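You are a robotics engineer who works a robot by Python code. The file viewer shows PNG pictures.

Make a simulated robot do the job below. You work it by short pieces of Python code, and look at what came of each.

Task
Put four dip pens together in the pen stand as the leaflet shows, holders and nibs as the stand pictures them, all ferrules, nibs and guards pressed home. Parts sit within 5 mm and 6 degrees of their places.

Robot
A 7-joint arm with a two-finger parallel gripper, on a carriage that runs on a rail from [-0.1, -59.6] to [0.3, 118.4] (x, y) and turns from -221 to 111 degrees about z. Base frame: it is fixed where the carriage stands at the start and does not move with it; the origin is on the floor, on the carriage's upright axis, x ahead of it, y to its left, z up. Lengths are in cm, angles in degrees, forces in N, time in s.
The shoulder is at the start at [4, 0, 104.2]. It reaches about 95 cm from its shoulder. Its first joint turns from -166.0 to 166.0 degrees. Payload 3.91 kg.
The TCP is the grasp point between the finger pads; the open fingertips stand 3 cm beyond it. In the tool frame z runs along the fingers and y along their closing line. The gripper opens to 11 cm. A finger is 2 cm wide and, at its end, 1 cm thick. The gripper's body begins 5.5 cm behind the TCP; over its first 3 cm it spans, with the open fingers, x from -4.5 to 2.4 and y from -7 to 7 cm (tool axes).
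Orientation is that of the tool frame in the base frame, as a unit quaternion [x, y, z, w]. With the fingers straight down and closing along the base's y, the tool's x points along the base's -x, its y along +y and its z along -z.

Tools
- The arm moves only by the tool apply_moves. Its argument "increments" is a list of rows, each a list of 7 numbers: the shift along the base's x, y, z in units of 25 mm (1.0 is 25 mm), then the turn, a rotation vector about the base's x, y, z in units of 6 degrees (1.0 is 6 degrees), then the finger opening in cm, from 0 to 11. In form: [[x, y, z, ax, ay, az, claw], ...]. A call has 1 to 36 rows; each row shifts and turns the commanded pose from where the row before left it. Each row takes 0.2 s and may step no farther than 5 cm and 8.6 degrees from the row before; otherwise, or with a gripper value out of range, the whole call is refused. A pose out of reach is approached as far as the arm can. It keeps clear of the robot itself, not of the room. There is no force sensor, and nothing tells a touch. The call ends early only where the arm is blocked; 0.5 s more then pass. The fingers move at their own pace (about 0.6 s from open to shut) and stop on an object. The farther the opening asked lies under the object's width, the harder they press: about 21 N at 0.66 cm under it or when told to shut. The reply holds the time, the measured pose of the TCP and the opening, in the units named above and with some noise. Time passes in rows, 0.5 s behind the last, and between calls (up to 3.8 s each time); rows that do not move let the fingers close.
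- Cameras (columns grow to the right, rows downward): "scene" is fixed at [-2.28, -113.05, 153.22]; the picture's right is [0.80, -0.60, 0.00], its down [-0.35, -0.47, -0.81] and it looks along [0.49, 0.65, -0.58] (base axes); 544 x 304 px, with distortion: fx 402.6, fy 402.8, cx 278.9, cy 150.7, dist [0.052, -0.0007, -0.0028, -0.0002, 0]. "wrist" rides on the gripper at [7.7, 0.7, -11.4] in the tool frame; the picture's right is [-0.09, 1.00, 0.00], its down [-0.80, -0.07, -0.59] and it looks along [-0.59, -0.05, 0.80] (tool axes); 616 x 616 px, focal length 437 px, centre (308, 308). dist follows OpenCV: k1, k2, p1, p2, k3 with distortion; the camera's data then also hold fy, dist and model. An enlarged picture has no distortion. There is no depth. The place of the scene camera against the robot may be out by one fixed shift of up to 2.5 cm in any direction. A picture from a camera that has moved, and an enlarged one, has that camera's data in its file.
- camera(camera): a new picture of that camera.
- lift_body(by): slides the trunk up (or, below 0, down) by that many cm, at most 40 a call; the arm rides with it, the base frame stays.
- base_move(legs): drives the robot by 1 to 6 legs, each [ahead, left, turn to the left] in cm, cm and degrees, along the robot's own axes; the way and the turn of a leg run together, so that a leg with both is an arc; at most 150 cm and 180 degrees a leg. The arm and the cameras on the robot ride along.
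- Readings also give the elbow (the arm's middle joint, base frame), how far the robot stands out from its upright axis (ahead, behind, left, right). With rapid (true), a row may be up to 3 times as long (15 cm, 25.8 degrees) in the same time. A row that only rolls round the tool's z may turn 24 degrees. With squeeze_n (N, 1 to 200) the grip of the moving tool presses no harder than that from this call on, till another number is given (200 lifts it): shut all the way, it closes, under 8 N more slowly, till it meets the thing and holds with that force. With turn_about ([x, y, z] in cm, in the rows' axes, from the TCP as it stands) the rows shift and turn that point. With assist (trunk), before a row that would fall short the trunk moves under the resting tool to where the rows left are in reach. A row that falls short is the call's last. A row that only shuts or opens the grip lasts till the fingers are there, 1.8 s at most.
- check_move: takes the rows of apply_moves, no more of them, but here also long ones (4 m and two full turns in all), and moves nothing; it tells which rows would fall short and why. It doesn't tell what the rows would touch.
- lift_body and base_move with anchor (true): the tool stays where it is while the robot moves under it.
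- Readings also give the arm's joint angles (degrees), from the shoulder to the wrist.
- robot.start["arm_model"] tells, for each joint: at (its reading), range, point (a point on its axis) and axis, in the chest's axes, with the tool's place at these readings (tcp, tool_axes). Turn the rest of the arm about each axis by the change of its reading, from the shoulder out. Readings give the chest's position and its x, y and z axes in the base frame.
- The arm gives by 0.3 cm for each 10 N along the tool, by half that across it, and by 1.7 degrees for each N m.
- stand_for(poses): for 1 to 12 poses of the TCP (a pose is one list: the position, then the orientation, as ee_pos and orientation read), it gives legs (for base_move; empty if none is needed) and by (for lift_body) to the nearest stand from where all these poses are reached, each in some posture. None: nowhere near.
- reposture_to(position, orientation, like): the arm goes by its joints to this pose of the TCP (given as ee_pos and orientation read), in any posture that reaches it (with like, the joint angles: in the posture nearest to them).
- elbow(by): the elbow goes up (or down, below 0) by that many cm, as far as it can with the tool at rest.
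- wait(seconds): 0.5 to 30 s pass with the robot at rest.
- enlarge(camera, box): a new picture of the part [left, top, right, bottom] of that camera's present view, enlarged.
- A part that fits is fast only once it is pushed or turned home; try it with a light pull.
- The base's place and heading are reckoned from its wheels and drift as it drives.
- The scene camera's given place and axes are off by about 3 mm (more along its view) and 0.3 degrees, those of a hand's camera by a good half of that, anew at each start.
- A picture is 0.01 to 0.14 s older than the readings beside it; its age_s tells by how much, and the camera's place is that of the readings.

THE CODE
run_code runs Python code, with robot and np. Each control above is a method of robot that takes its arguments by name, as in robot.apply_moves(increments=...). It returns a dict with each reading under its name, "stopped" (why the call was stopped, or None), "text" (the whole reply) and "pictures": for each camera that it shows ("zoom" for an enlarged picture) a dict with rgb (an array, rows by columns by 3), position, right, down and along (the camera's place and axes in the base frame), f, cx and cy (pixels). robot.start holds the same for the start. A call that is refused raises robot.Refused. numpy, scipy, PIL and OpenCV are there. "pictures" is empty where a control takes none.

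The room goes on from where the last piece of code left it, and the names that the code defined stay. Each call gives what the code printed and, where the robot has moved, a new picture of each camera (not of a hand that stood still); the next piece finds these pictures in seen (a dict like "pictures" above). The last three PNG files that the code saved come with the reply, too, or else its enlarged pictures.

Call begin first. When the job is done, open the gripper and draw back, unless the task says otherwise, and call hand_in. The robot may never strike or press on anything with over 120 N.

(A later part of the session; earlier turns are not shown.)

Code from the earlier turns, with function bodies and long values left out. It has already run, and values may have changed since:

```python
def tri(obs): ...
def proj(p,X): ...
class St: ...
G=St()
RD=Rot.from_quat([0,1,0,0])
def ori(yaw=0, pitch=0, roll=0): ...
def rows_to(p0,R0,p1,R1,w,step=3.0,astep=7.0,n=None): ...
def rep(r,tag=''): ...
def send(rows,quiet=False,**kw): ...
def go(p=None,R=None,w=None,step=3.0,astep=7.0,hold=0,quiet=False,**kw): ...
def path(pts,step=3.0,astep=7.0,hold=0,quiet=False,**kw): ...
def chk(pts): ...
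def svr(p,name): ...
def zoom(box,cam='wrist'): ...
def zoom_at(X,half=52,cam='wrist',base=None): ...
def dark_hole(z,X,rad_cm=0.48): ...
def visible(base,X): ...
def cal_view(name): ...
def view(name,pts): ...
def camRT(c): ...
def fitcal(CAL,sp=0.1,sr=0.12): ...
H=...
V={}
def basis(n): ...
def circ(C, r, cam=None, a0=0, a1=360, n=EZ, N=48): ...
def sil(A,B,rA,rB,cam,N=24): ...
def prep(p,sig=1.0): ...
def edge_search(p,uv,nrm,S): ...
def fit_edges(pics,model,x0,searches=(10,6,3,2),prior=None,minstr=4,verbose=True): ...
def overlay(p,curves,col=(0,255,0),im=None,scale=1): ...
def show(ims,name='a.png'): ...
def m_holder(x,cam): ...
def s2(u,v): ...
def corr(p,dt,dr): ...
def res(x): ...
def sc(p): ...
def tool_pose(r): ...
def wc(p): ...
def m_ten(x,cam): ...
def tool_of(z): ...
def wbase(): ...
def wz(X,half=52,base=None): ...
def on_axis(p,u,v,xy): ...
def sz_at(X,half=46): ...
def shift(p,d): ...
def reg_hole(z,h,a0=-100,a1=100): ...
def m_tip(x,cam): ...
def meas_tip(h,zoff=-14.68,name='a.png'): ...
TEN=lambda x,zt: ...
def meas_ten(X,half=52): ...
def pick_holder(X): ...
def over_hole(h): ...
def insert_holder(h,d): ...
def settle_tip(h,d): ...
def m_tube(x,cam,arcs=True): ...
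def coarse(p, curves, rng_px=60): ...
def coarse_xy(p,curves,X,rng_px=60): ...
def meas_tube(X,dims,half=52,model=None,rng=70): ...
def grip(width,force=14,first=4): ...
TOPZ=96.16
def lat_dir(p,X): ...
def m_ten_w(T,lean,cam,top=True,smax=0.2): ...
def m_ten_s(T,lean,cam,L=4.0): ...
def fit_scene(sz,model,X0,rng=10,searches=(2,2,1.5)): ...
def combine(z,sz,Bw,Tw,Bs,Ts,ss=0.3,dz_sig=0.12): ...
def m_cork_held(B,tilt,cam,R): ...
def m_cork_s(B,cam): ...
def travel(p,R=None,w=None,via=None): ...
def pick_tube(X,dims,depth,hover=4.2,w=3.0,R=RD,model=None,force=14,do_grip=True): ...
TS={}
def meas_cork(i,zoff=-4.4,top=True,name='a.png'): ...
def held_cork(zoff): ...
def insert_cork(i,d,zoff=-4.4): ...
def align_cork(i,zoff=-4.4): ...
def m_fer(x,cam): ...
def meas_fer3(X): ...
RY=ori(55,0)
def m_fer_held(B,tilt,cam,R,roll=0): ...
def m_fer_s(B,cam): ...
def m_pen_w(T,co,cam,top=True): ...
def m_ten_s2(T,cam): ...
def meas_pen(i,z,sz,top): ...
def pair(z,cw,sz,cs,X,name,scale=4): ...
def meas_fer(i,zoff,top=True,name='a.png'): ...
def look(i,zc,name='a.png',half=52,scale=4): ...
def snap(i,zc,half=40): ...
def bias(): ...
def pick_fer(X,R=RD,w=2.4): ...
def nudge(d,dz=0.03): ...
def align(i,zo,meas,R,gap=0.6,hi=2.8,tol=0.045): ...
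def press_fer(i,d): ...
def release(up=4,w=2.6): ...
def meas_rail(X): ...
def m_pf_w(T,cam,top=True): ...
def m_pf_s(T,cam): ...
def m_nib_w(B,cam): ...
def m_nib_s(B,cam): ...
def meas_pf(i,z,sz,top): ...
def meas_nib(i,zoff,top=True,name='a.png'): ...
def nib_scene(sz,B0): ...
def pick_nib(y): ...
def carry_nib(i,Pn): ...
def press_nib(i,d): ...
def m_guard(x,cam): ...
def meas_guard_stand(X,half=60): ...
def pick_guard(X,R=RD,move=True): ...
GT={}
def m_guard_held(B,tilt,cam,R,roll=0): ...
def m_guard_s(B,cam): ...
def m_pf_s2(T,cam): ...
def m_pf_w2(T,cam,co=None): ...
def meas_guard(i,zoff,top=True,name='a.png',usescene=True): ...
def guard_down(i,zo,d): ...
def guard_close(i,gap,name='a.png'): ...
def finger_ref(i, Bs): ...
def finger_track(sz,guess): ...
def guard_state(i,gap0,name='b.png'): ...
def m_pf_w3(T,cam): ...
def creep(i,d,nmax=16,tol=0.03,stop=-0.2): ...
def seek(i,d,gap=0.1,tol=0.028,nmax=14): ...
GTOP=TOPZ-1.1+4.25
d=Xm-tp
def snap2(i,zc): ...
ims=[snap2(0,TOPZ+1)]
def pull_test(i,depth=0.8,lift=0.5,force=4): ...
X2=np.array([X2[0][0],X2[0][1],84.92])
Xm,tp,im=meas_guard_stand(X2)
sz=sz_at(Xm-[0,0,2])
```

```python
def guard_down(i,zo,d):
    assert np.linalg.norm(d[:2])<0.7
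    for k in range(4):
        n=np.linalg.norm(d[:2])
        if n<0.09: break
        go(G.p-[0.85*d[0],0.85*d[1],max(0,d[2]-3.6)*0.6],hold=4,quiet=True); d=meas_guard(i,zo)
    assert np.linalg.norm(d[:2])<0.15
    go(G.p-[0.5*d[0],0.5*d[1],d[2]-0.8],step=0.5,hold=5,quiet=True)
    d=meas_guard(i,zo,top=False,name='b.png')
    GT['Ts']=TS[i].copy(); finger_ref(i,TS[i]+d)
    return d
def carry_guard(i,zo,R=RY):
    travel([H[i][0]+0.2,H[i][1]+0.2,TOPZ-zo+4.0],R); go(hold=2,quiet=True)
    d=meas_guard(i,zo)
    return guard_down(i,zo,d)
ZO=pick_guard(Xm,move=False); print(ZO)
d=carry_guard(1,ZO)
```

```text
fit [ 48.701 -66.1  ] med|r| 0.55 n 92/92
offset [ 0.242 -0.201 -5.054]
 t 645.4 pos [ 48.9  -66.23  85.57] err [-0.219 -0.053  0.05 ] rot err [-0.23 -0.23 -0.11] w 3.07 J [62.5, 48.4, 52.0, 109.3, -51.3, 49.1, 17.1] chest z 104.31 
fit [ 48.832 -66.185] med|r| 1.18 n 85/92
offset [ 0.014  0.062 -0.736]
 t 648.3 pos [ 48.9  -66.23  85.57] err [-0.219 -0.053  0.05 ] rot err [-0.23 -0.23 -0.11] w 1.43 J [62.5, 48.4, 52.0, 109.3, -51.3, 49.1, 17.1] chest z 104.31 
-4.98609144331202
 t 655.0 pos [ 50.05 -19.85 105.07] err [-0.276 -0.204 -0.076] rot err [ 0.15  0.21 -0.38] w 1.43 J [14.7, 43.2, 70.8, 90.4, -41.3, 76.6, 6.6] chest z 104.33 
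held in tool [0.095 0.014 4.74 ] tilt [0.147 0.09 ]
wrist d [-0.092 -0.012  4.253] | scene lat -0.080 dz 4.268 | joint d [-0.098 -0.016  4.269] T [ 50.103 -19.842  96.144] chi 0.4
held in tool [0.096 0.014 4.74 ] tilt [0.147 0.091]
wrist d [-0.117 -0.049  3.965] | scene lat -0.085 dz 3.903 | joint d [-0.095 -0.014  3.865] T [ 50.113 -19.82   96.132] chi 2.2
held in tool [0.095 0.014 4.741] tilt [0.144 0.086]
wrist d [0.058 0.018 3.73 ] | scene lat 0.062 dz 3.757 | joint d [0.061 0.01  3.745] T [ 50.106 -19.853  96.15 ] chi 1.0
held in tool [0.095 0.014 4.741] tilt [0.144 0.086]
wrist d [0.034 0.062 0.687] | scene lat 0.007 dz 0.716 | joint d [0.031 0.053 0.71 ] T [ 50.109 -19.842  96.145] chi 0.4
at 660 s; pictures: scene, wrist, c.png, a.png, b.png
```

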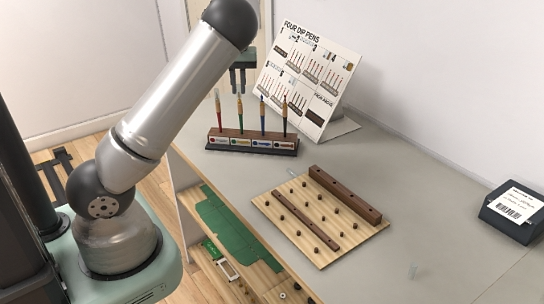

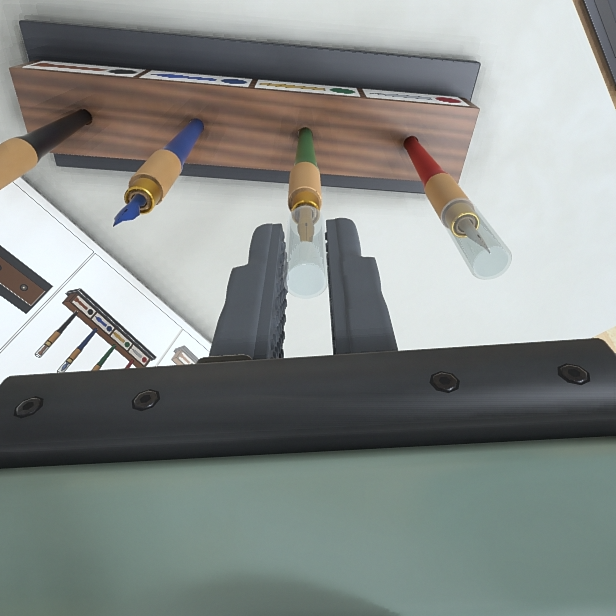

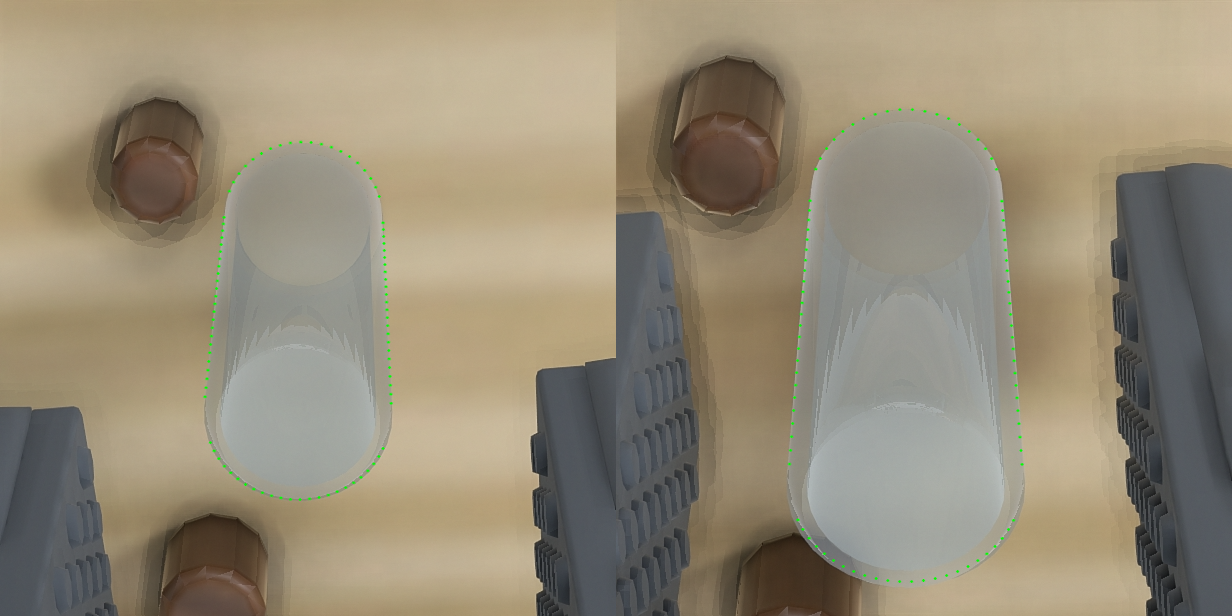

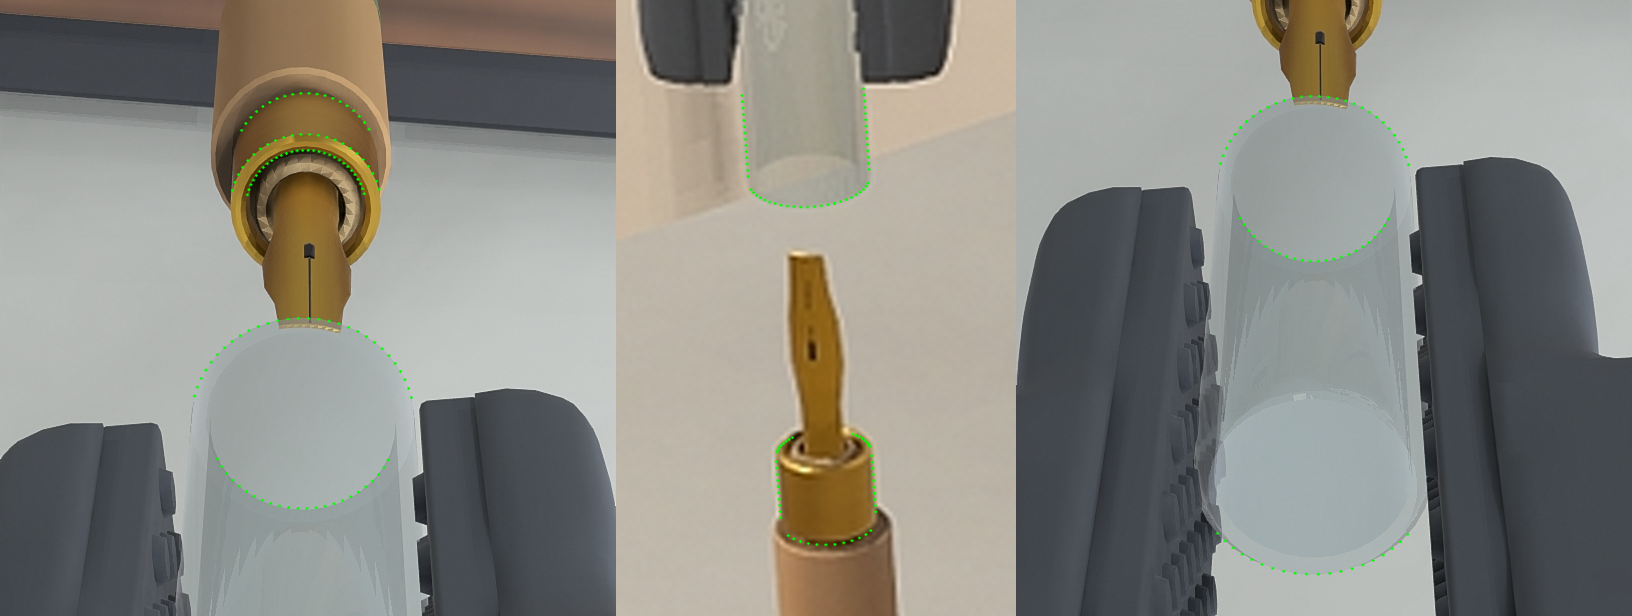

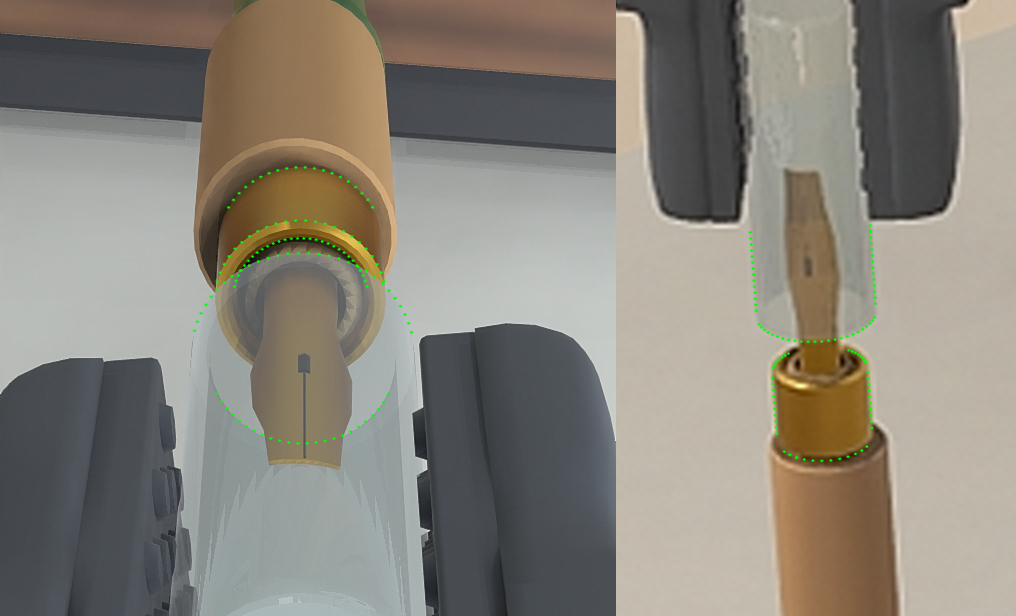

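```python
def enter(i,d):
    for att in range(4):
        d,ok=seek(i,d)
        if not ok: raise Exception('no centre')
        if d[2]>-0.08:
            go(G.p+[0,0,-d[2]-0.25],step=1,hold=4,quiet=True); d=guard_state(i,-0.22)
        if d[2]<-0.1: return d
        print('on the rim'); go(G.p+[0,0,0.45],step=0.2,hold=5,quiet=True); d=guard_state(i,0.2)
    raise Exception('not entered')
d=enter(1,d)
go(hold=2,squeeze_n=21,quiet=True); ims=[]
for k in range(8):
    go(G.p+[0,0,-0.15],step=0.15,hold=4,quiet=True); d=guard_state(1,max(d[2]-0.12,-1.1),name=None)
    if k>=4: ims.append(snap(1,TOPZ-0.3))
show(ims)
```

```text
d [0.035 0.022 0.151] tool [-0.038 -0.015] scene lat res px -0.12 cmd z 101.03
d [ 0.071 -0.075  0.063] tool [ 0.02  -0.101] scene lat res px -0.04 cmd z 100.96
d [-0.009 -0.016  0.07 ] tool [ 0.018 -0.001] scene lat res px 0.03 cmd z 101.00
d [-0.002 -0.013 -0.205] tool [ 0.012 -0.007] scene lat res px -0.05 cmd z 100.68
d [-0.002 -0.017 -0.363] tool [ 0.015 -0.01 ] scene lat res px 0.08 cmd z 100.53
d [-0.    -0.014 -0.468] tool [ 0.013 -0.011] scene lat res px -0.04 cmd z 100.38
d [ 0.002 -0.01  -0.681] tool [ 0.007 -0.013] scene lat res px 0.18 cmd z 100.23
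d [ 0.01  -0.006 -0.836] tool [ 0.001 -0.017] scene lat res px 0.05 cmd z 100.08
d [-0.043  0.028 -0.992] tool [0.004 0.047] scene lat res px 0.09 cmd z 99.93
d [-0.021  0.024 -1.141] tool [-0.006  0.025] scene lat res px 0.19 cmd z 99.78
d [-0.012  0.034 -1.171] tool [-0.02   0.023] scene lat res px 0.33 cmd z 99.63
d [-0.017  0.034 -1.194] tool [-0.015  0.027] scene lat res px 1.09 cmd z 99.48
at 676 s; pictures: scene, wrist, b.png, a.png
```

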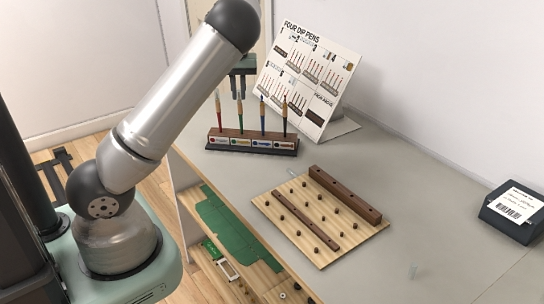

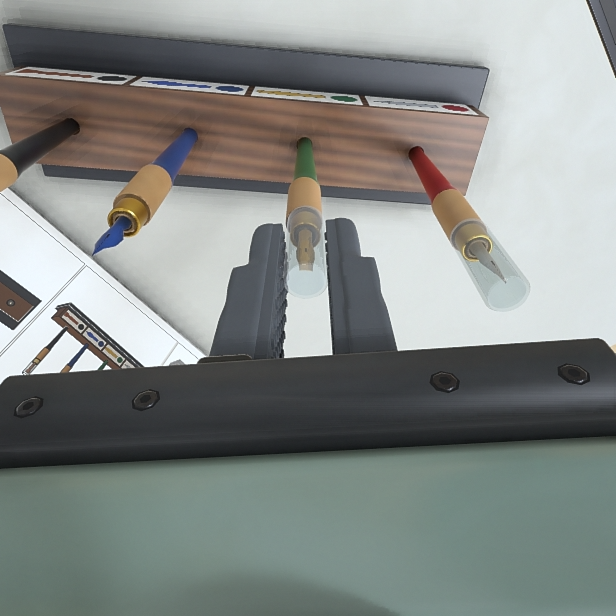

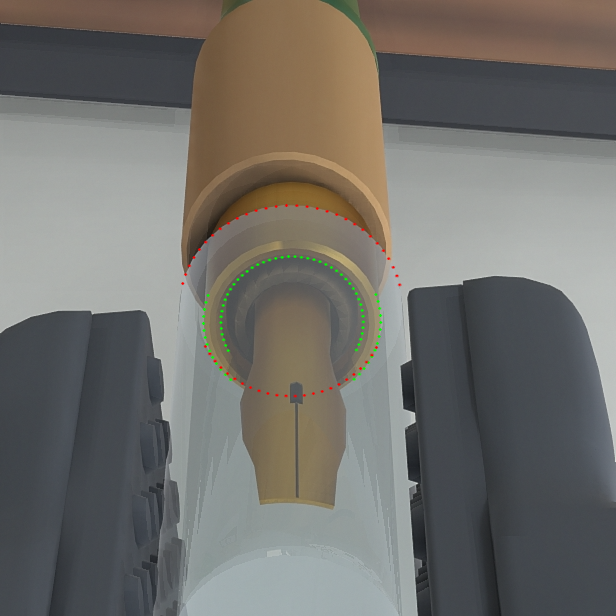

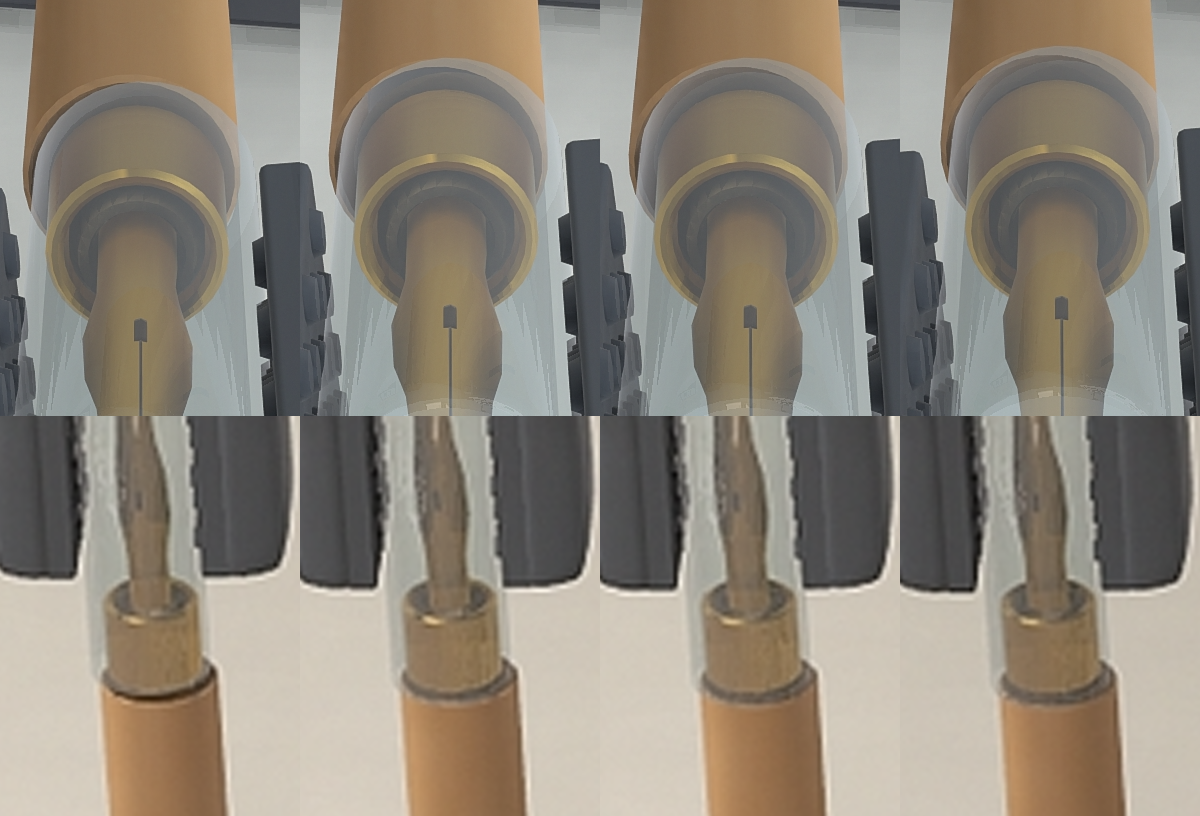

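```python
go(G.p+[0,0,-0.2],step=0.1,hold=5); ims=[snap(1,TOPZ-0.3)]
for dz in (0.35,0.15,0.15,0.2):
    go(G.p+[0,0,dz],step=0.1,hold=4); ims.append(snap(1,TOPZ-0.3))
show(ims)
```

```text
t 677.0 pos [ 50.07 -19.77  99.74] err [-0.317 -0.106  0.459] rot err [ 0.36  0.06 -0.49] w 1.4 J [13.7, 46.0, 67.4, 94.6, -44.6, 70.5, 8.9] chest z 104.32 
 t 678.7 pos [ 50.22 -19.96  99.8 ] err [-0.167 -0.296  0.169] rot err [ 0.3   0.16 -0.49] w 1.4 J [13.8, 45.9, 67.4, 94.6, -44.4, 70.6, 8.7] chest z 104.32 
 t 680.0 pos [ 50.22 -19.96  99.82] err [-0.167 -0.296  0.039] rot err [ 0.25  0.26 -0.38] w 1.4 J [13.8, 45.9, 67.4, 94.6, -44.3, 70.6, 8.7] chest z 104.32 
 t 681.3 pos [ 50.05 -19.99  99.99] err [-0.337 -0.326  0.059] rot err [ 0.25  0.26 -0.38] w 1.4 J [13.9, 45.8, 67.5, 94.5, -44.2, 70.8, 8.6] chest z 104.32 
 t 682.6 pos [ 50.17 -19.81 100.09] err [-0.217 -0.146 -0.041] rot err [ 0.25  0.26 -0.38] w 1.4 J [13.9, 45.7, 67.6, 94.4, -44.1, 70.9, 8.5] chest z 104.32
at 683 s; pictures: scene, wrist, a.png
```

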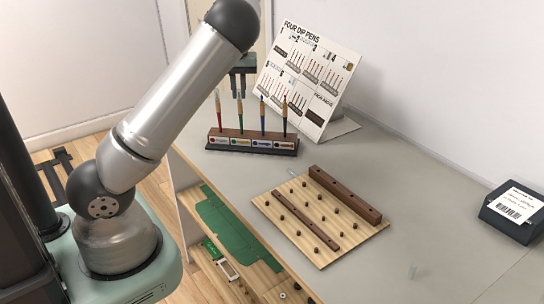

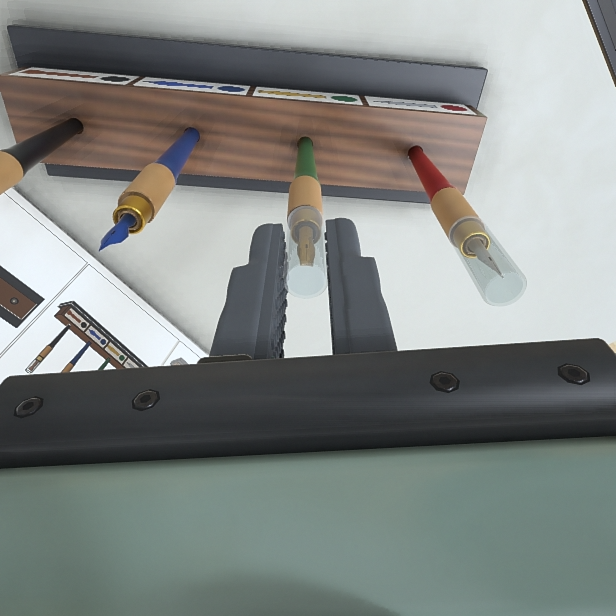

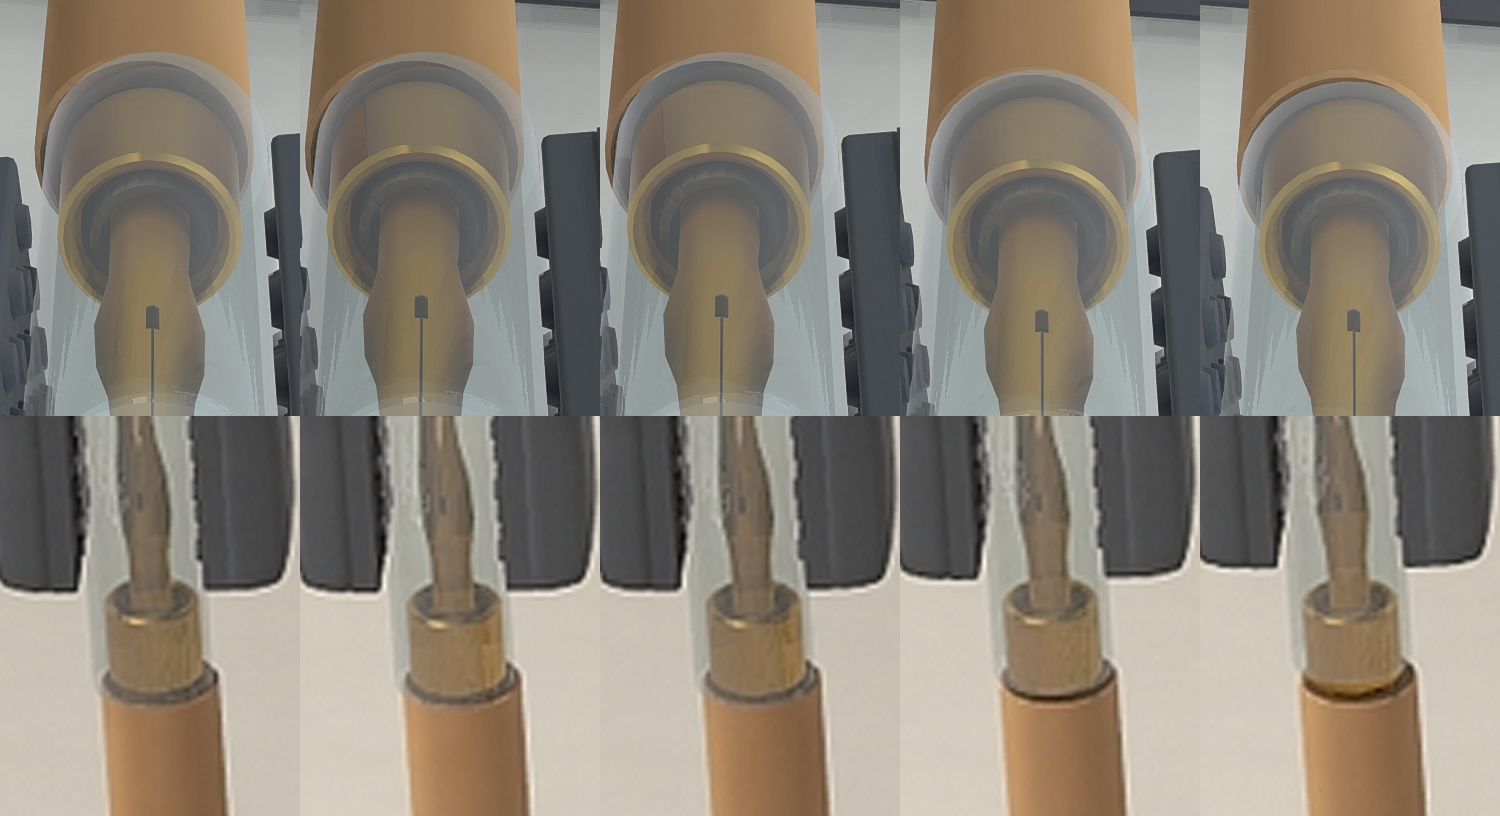

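```python
zc=99.78
go([G.p[0],G.p[1],zc-0.3],step=0.12,hold=2); ims=[]
for ov in (0.7,1.0,1.3):
    go([G.p[0],G.p[1],zc-ov],step=0.1,hold=4); ims.append(snap(1,TOPZ-0.3))
go([G.p[0],G.p[1],zc-0.15],step=0.15,hold=3); ims.append(snap(1,TOPZ-0.3))
go([G.p[0],G.p[1],zc+0.35],step=0.1,hold=3); ims.append(snap(1,TOPZ-0.3))
show(ims)
```

```text
t 684.3 pos [ 50.21 -19.75  99.8 ] err [-0.177 -0.086  0.32 ] rot err [ 0.2   0.11 -0.38] w 1.4 J [13.6, 45.9, 67.2, 94.5, -44.3, 70.5, 8.8] chest z 104.32 
 t 686.0 pos [ 50.2  -19.77  99.76] err [-0.187 -0.106  0.68 ] rot err [ 0.26  0.   -0.38] w 1.4 J [13.6, 45.8, 67.1, 94.7, -44.4, 70.2, 8.8] chest z 104.32 
 t 687.5 pos [ 50.14 -19.84  99.68] err [-0.247 -0.176  0.9  ] rot err [ 0.46 -0.15 -0.49] w 1.4 J [13.6, 45.8, 67.0, 94.7, -44.4, 70.1, 8.8] chest z 104.23 
 t 689.0 pos [ 50.15 -19.8   99.67] err [-0.237 -0.136  1.19 ] rot err [ 0.46 -0.15 -0.49] w 1.39 J [13.4, 45.9, 66.9, 94.6, -44.4, 70.0, 8.8] chest z 104.24 
 t 691.3 pos [ 50.12 -19.9   99.79] err [-0.267 -0.236  0.16 ] rot err [ 0.3   0.16 -0.49] w 1.39 J [13.9, 46.1, 67.7, 94.8, -44.7, 70.6, 9.1] chest z 104.24 
 t 693.0 pos [ 50.18 -19.7  100.05] err [-0.207 -0.036 -0.08 ] rot err [ 0.2   0.36 -0.49] w 1.39 J [13.8, 45.9, 67.8, 94.4, -44.4, 71.0, 8.8] chest z 104.25
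at 693 s; pictures: scene, wrist, a.png
```

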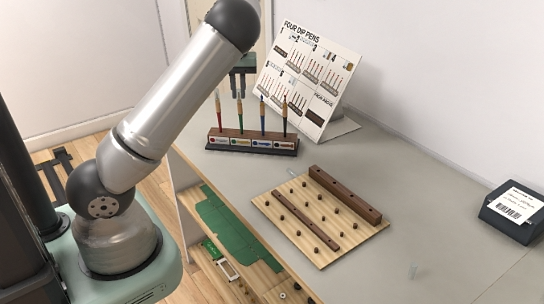

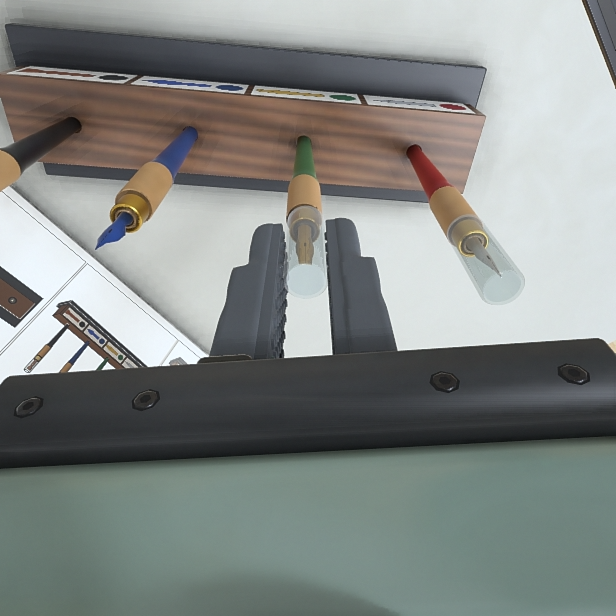

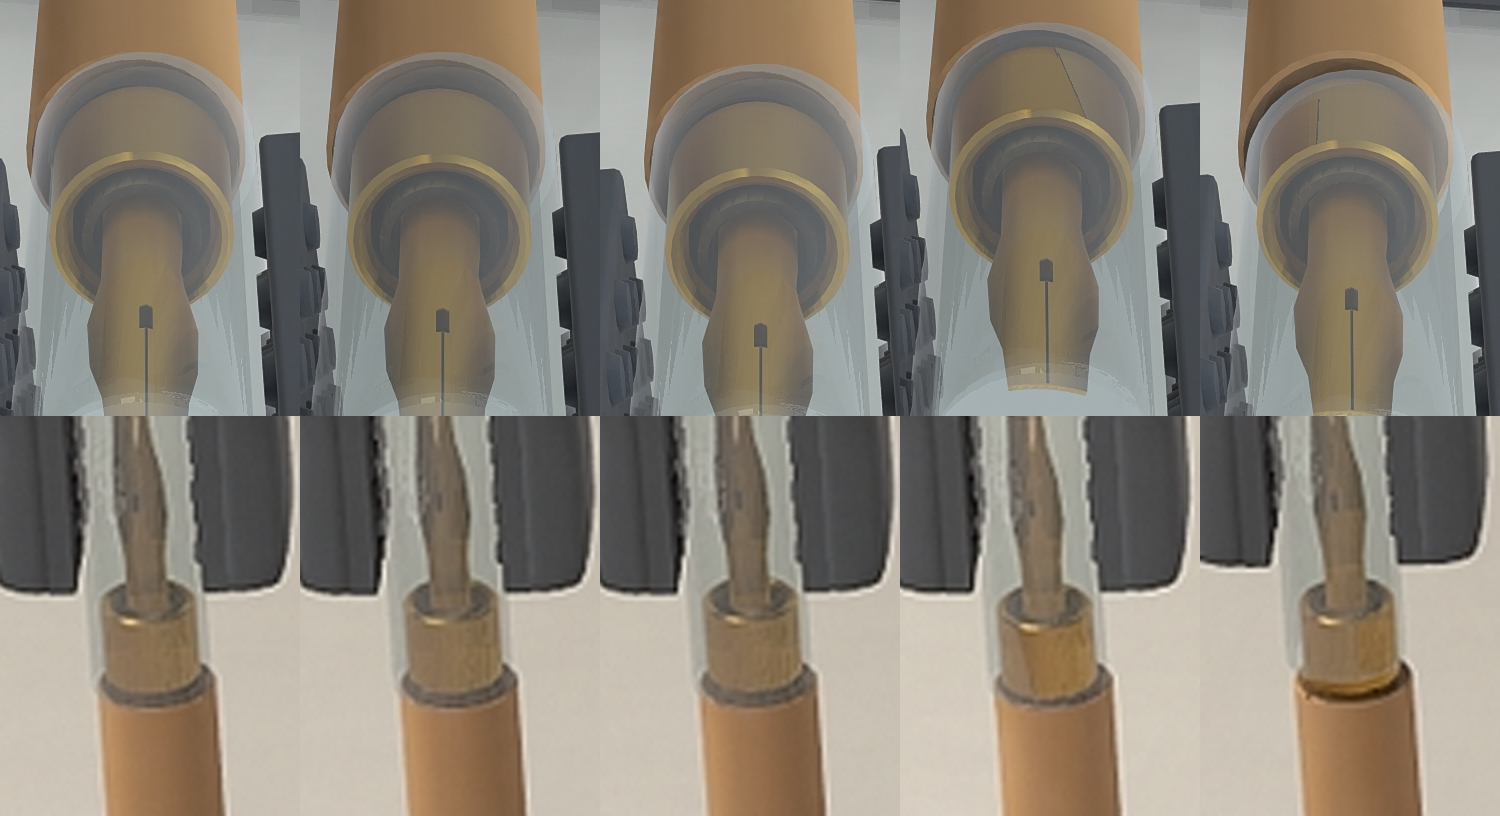

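```python
import inspect
print(G.p, G.w)
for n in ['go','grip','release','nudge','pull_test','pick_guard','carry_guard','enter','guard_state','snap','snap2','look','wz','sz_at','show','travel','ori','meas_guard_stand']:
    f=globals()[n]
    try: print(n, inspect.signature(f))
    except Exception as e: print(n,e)
r=robot.camera(camera='scene')
print(r['text'])
from PIL import Image
Image.fromarray(r['pictures']['scene']['rgb']).resize((1088,608)).save('/tmp/sc.png')
r=robot.camera(camera='wrist')
Image.fromarray(r['pictures']['wrist']['rgb']).save('/tmp/wr.png')
```

```text
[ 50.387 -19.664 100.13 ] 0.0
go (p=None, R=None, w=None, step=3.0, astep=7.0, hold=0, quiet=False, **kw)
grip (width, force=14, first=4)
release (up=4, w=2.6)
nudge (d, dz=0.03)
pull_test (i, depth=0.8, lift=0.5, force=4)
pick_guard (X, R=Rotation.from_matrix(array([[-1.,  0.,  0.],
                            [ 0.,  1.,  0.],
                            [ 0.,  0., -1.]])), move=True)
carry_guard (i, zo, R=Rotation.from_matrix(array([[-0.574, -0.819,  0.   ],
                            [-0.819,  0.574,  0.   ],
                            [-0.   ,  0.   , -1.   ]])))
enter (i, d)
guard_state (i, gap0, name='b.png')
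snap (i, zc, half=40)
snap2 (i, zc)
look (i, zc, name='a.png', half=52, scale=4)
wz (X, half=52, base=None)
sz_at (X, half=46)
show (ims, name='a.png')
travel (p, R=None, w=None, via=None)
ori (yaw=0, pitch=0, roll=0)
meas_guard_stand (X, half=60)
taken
at 693 s; pictures: sc.png, wr.png
```

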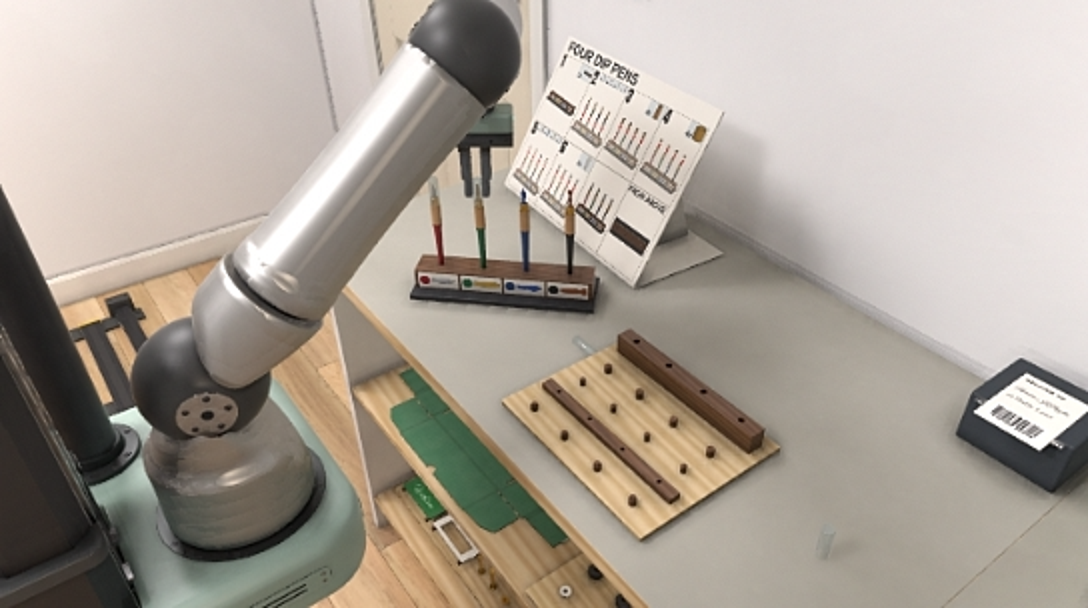

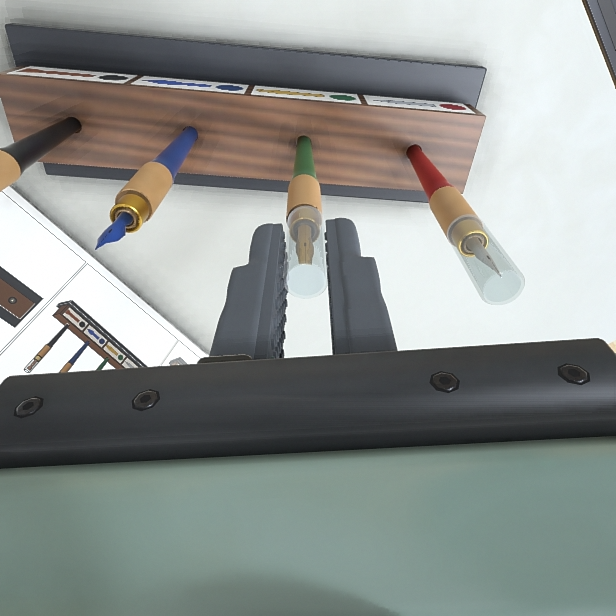

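```python
r=robot.enlarge(camera='scene', box=[250,55,315,120])
z=r['pictures']['zoom']['rgb']; print(z.shape)
Image.fromarray(z).resize((1000,1000),Image.BICUBIC).save('/tmp/l1.png')
r=robot.enlarge(camera='scene', box=[270,20,365,115])
z=r['pictures']['zoom']['rgb']; print(z.shape)
Image.fromarray(z).resize((1000,1000),Image.BICUBIC).save('/tmp/l2.png')
r=robot.enlarge(camera='wrist', box=[0,270,140,410])
z=r['pictures']['zoom']['rgb']; print(z.shape)
Image.fromarray(z).resize((1000,1000),Image.BICUBIC).save('/tmp/l3.png')
import os; print(os.getcwd(), os.listdir('.'))
```

```text
(307, 544, 3)
(307, 544, 3)
(616, 616, 3)
/workdir/runs/start0 ['keep.png', 'now.json', '.link', '.new', 'a.png', '.mark', 'c.png', '.shown', 'printed.txt', 'pics', 'b.png']
at 693 s; pictures: l1.png, l2.png, l3.png
```

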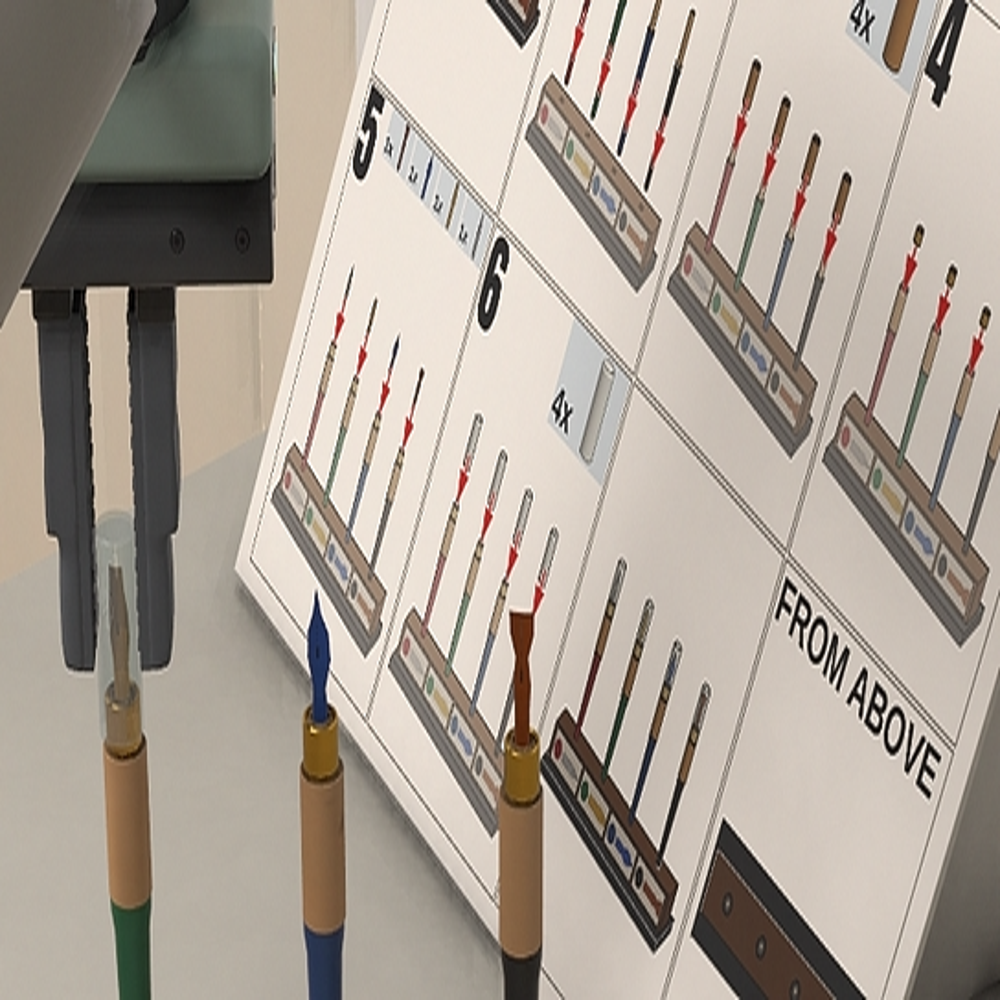

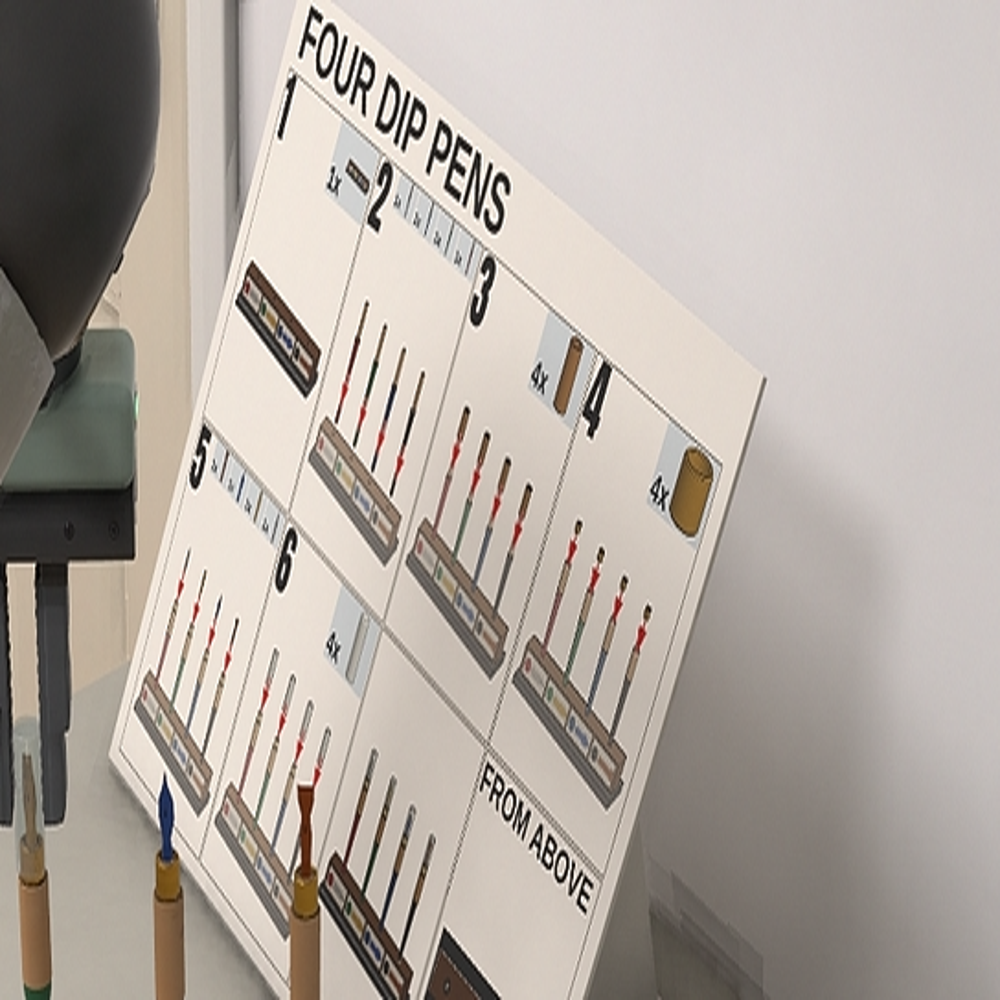

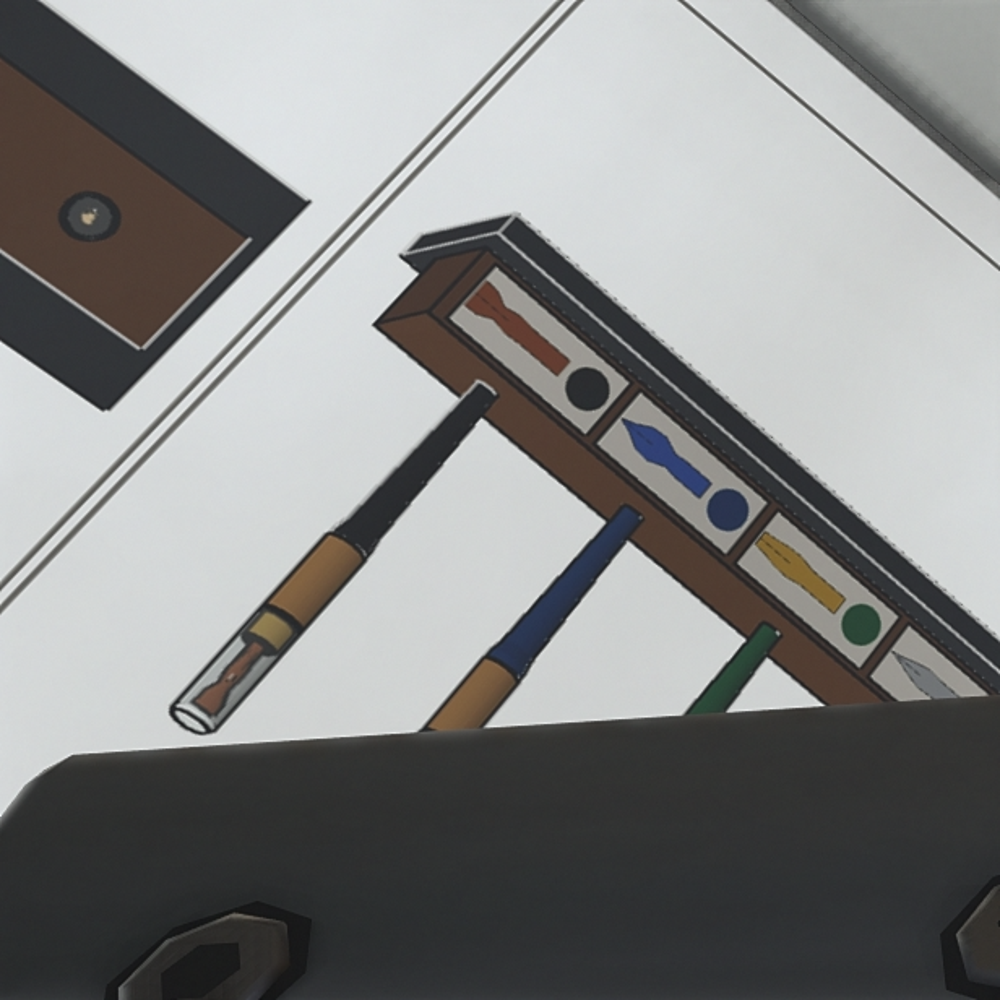

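```python
r=robot.enlarge(camera='wrist', box=[15,335,60,380])
z=r['pictures']['zoom']; print(z['rgb'].shape, z['f'])
Image.fromarray(z['rgb']).resize((1100,1100),Image.BICUBIC).save('/tmp/l3.png')
r=robot.enlarge(camera='wrist', box=[430,190,540,300+10])
z=r['pictures']['zoom']; print(z['rgb'].shape, z['f'])
Image.fromarray(z['rgb']).resize((1100,1100),Image.BICUBIC).save('/tmp/l4.png')
```

```text
(616, 616, 3) 5985.5
(616, 616, 3) 2244.5
at 693 s; pictures: l3.png, l4.png
```

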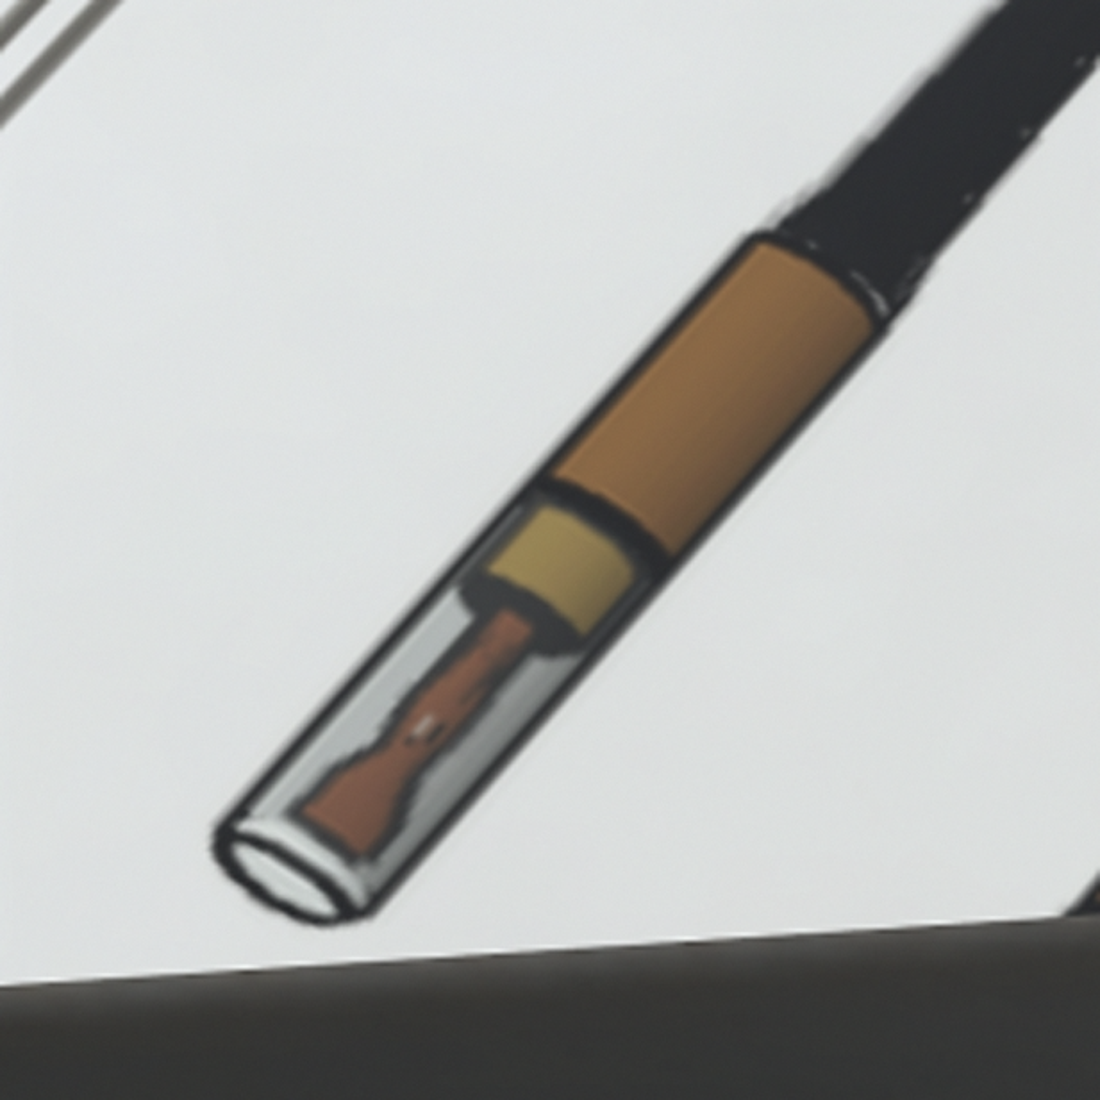

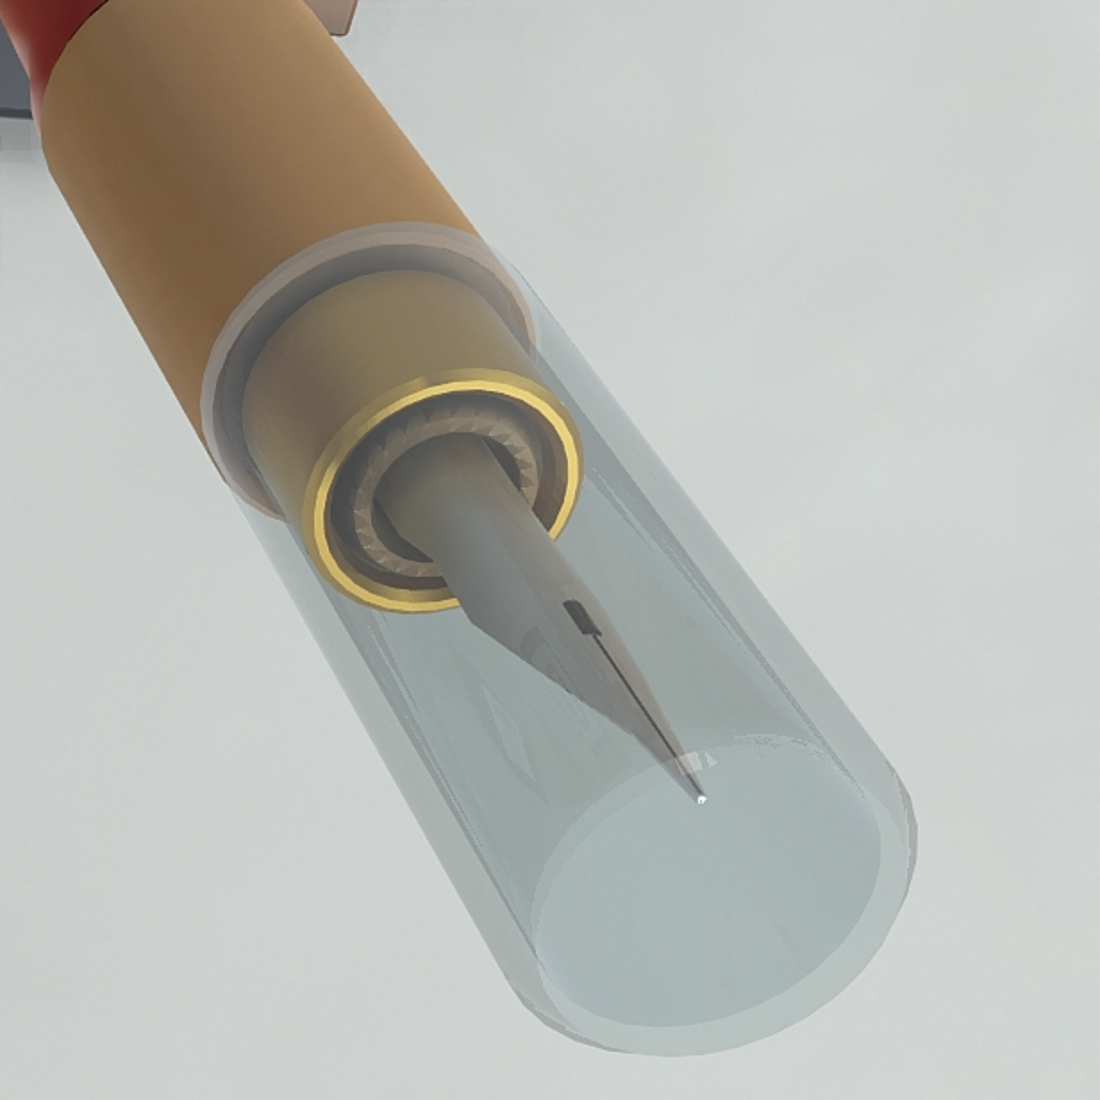

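```python
import dis
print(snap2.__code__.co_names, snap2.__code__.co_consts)
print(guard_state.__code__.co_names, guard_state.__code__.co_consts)
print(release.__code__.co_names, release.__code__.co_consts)
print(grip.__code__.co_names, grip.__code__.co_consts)
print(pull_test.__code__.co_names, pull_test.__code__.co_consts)
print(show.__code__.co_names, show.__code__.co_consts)
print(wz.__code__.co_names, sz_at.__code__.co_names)
a=snap2(1,96.0); print(type(a), len(a) if hasattr(a,'__len__') else '')
```

```text
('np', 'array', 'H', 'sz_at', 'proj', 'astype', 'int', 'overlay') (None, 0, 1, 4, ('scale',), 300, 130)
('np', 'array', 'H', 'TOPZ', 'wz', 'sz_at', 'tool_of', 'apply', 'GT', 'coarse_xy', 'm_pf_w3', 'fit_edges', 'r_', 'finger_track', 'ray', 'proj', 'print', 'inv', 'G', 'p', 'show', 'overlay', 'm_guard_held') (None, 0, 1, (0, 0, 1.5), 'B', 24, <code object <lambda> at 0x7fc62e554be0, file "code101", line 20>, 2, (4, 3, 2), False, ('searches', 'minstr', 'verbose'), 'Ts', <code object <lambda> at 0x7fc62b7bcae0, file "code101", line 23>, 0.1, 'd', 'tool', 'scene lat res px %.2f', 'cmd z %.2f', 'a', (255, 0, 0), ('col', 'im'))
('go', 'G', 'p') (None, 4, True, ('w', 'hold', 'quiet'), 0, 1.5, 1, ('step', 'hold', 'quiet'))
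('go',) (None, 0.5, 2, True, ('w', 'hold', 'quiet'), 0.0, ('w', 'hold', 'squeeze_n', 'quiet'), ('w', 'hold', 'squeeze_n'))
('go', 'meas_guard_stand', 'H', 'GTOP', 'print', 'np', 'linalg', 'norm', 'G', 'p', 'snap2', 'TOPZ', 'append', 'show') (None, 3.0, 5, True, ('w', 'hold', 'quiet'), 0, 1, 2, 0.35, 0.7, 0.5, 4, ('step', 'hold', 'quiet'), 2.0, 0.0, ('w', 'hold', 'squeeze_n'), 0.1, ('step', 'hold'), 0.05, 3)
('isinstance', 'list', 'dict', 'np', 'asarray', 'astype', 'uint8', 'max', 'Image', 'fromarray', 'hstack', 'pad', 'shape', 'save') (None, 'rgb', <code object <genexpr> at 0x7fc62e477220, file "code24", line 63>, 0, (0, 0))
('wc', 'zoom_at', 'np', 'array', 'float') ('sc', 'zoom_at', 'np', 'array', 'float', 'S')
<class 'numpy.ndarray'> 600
at 693 s; pictures: 1481_zoom.png
```

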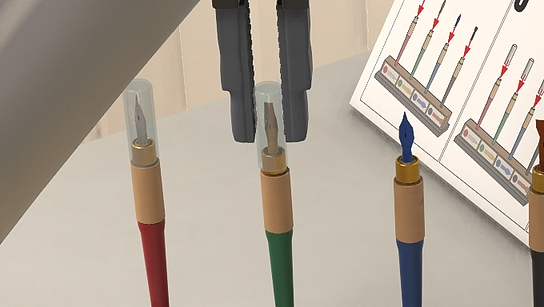

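```python
ims=[snap2(1,96.0)]
go(G.p+[0,0,0.35],step=0.1,hold=4,quiet=True)
ims.append(snap2(1,96.0))
go(w=2.4,hold=6,quiet=True)
ims.append(snap2(1,96.0))
show(ims,'a.png')
zz=wz(np.r_[H[1][:2],96.3],half=40)
show([zz],'b.png')
```

```text
at 697 s; pictures: scene, wrist, a.png, b.png
```

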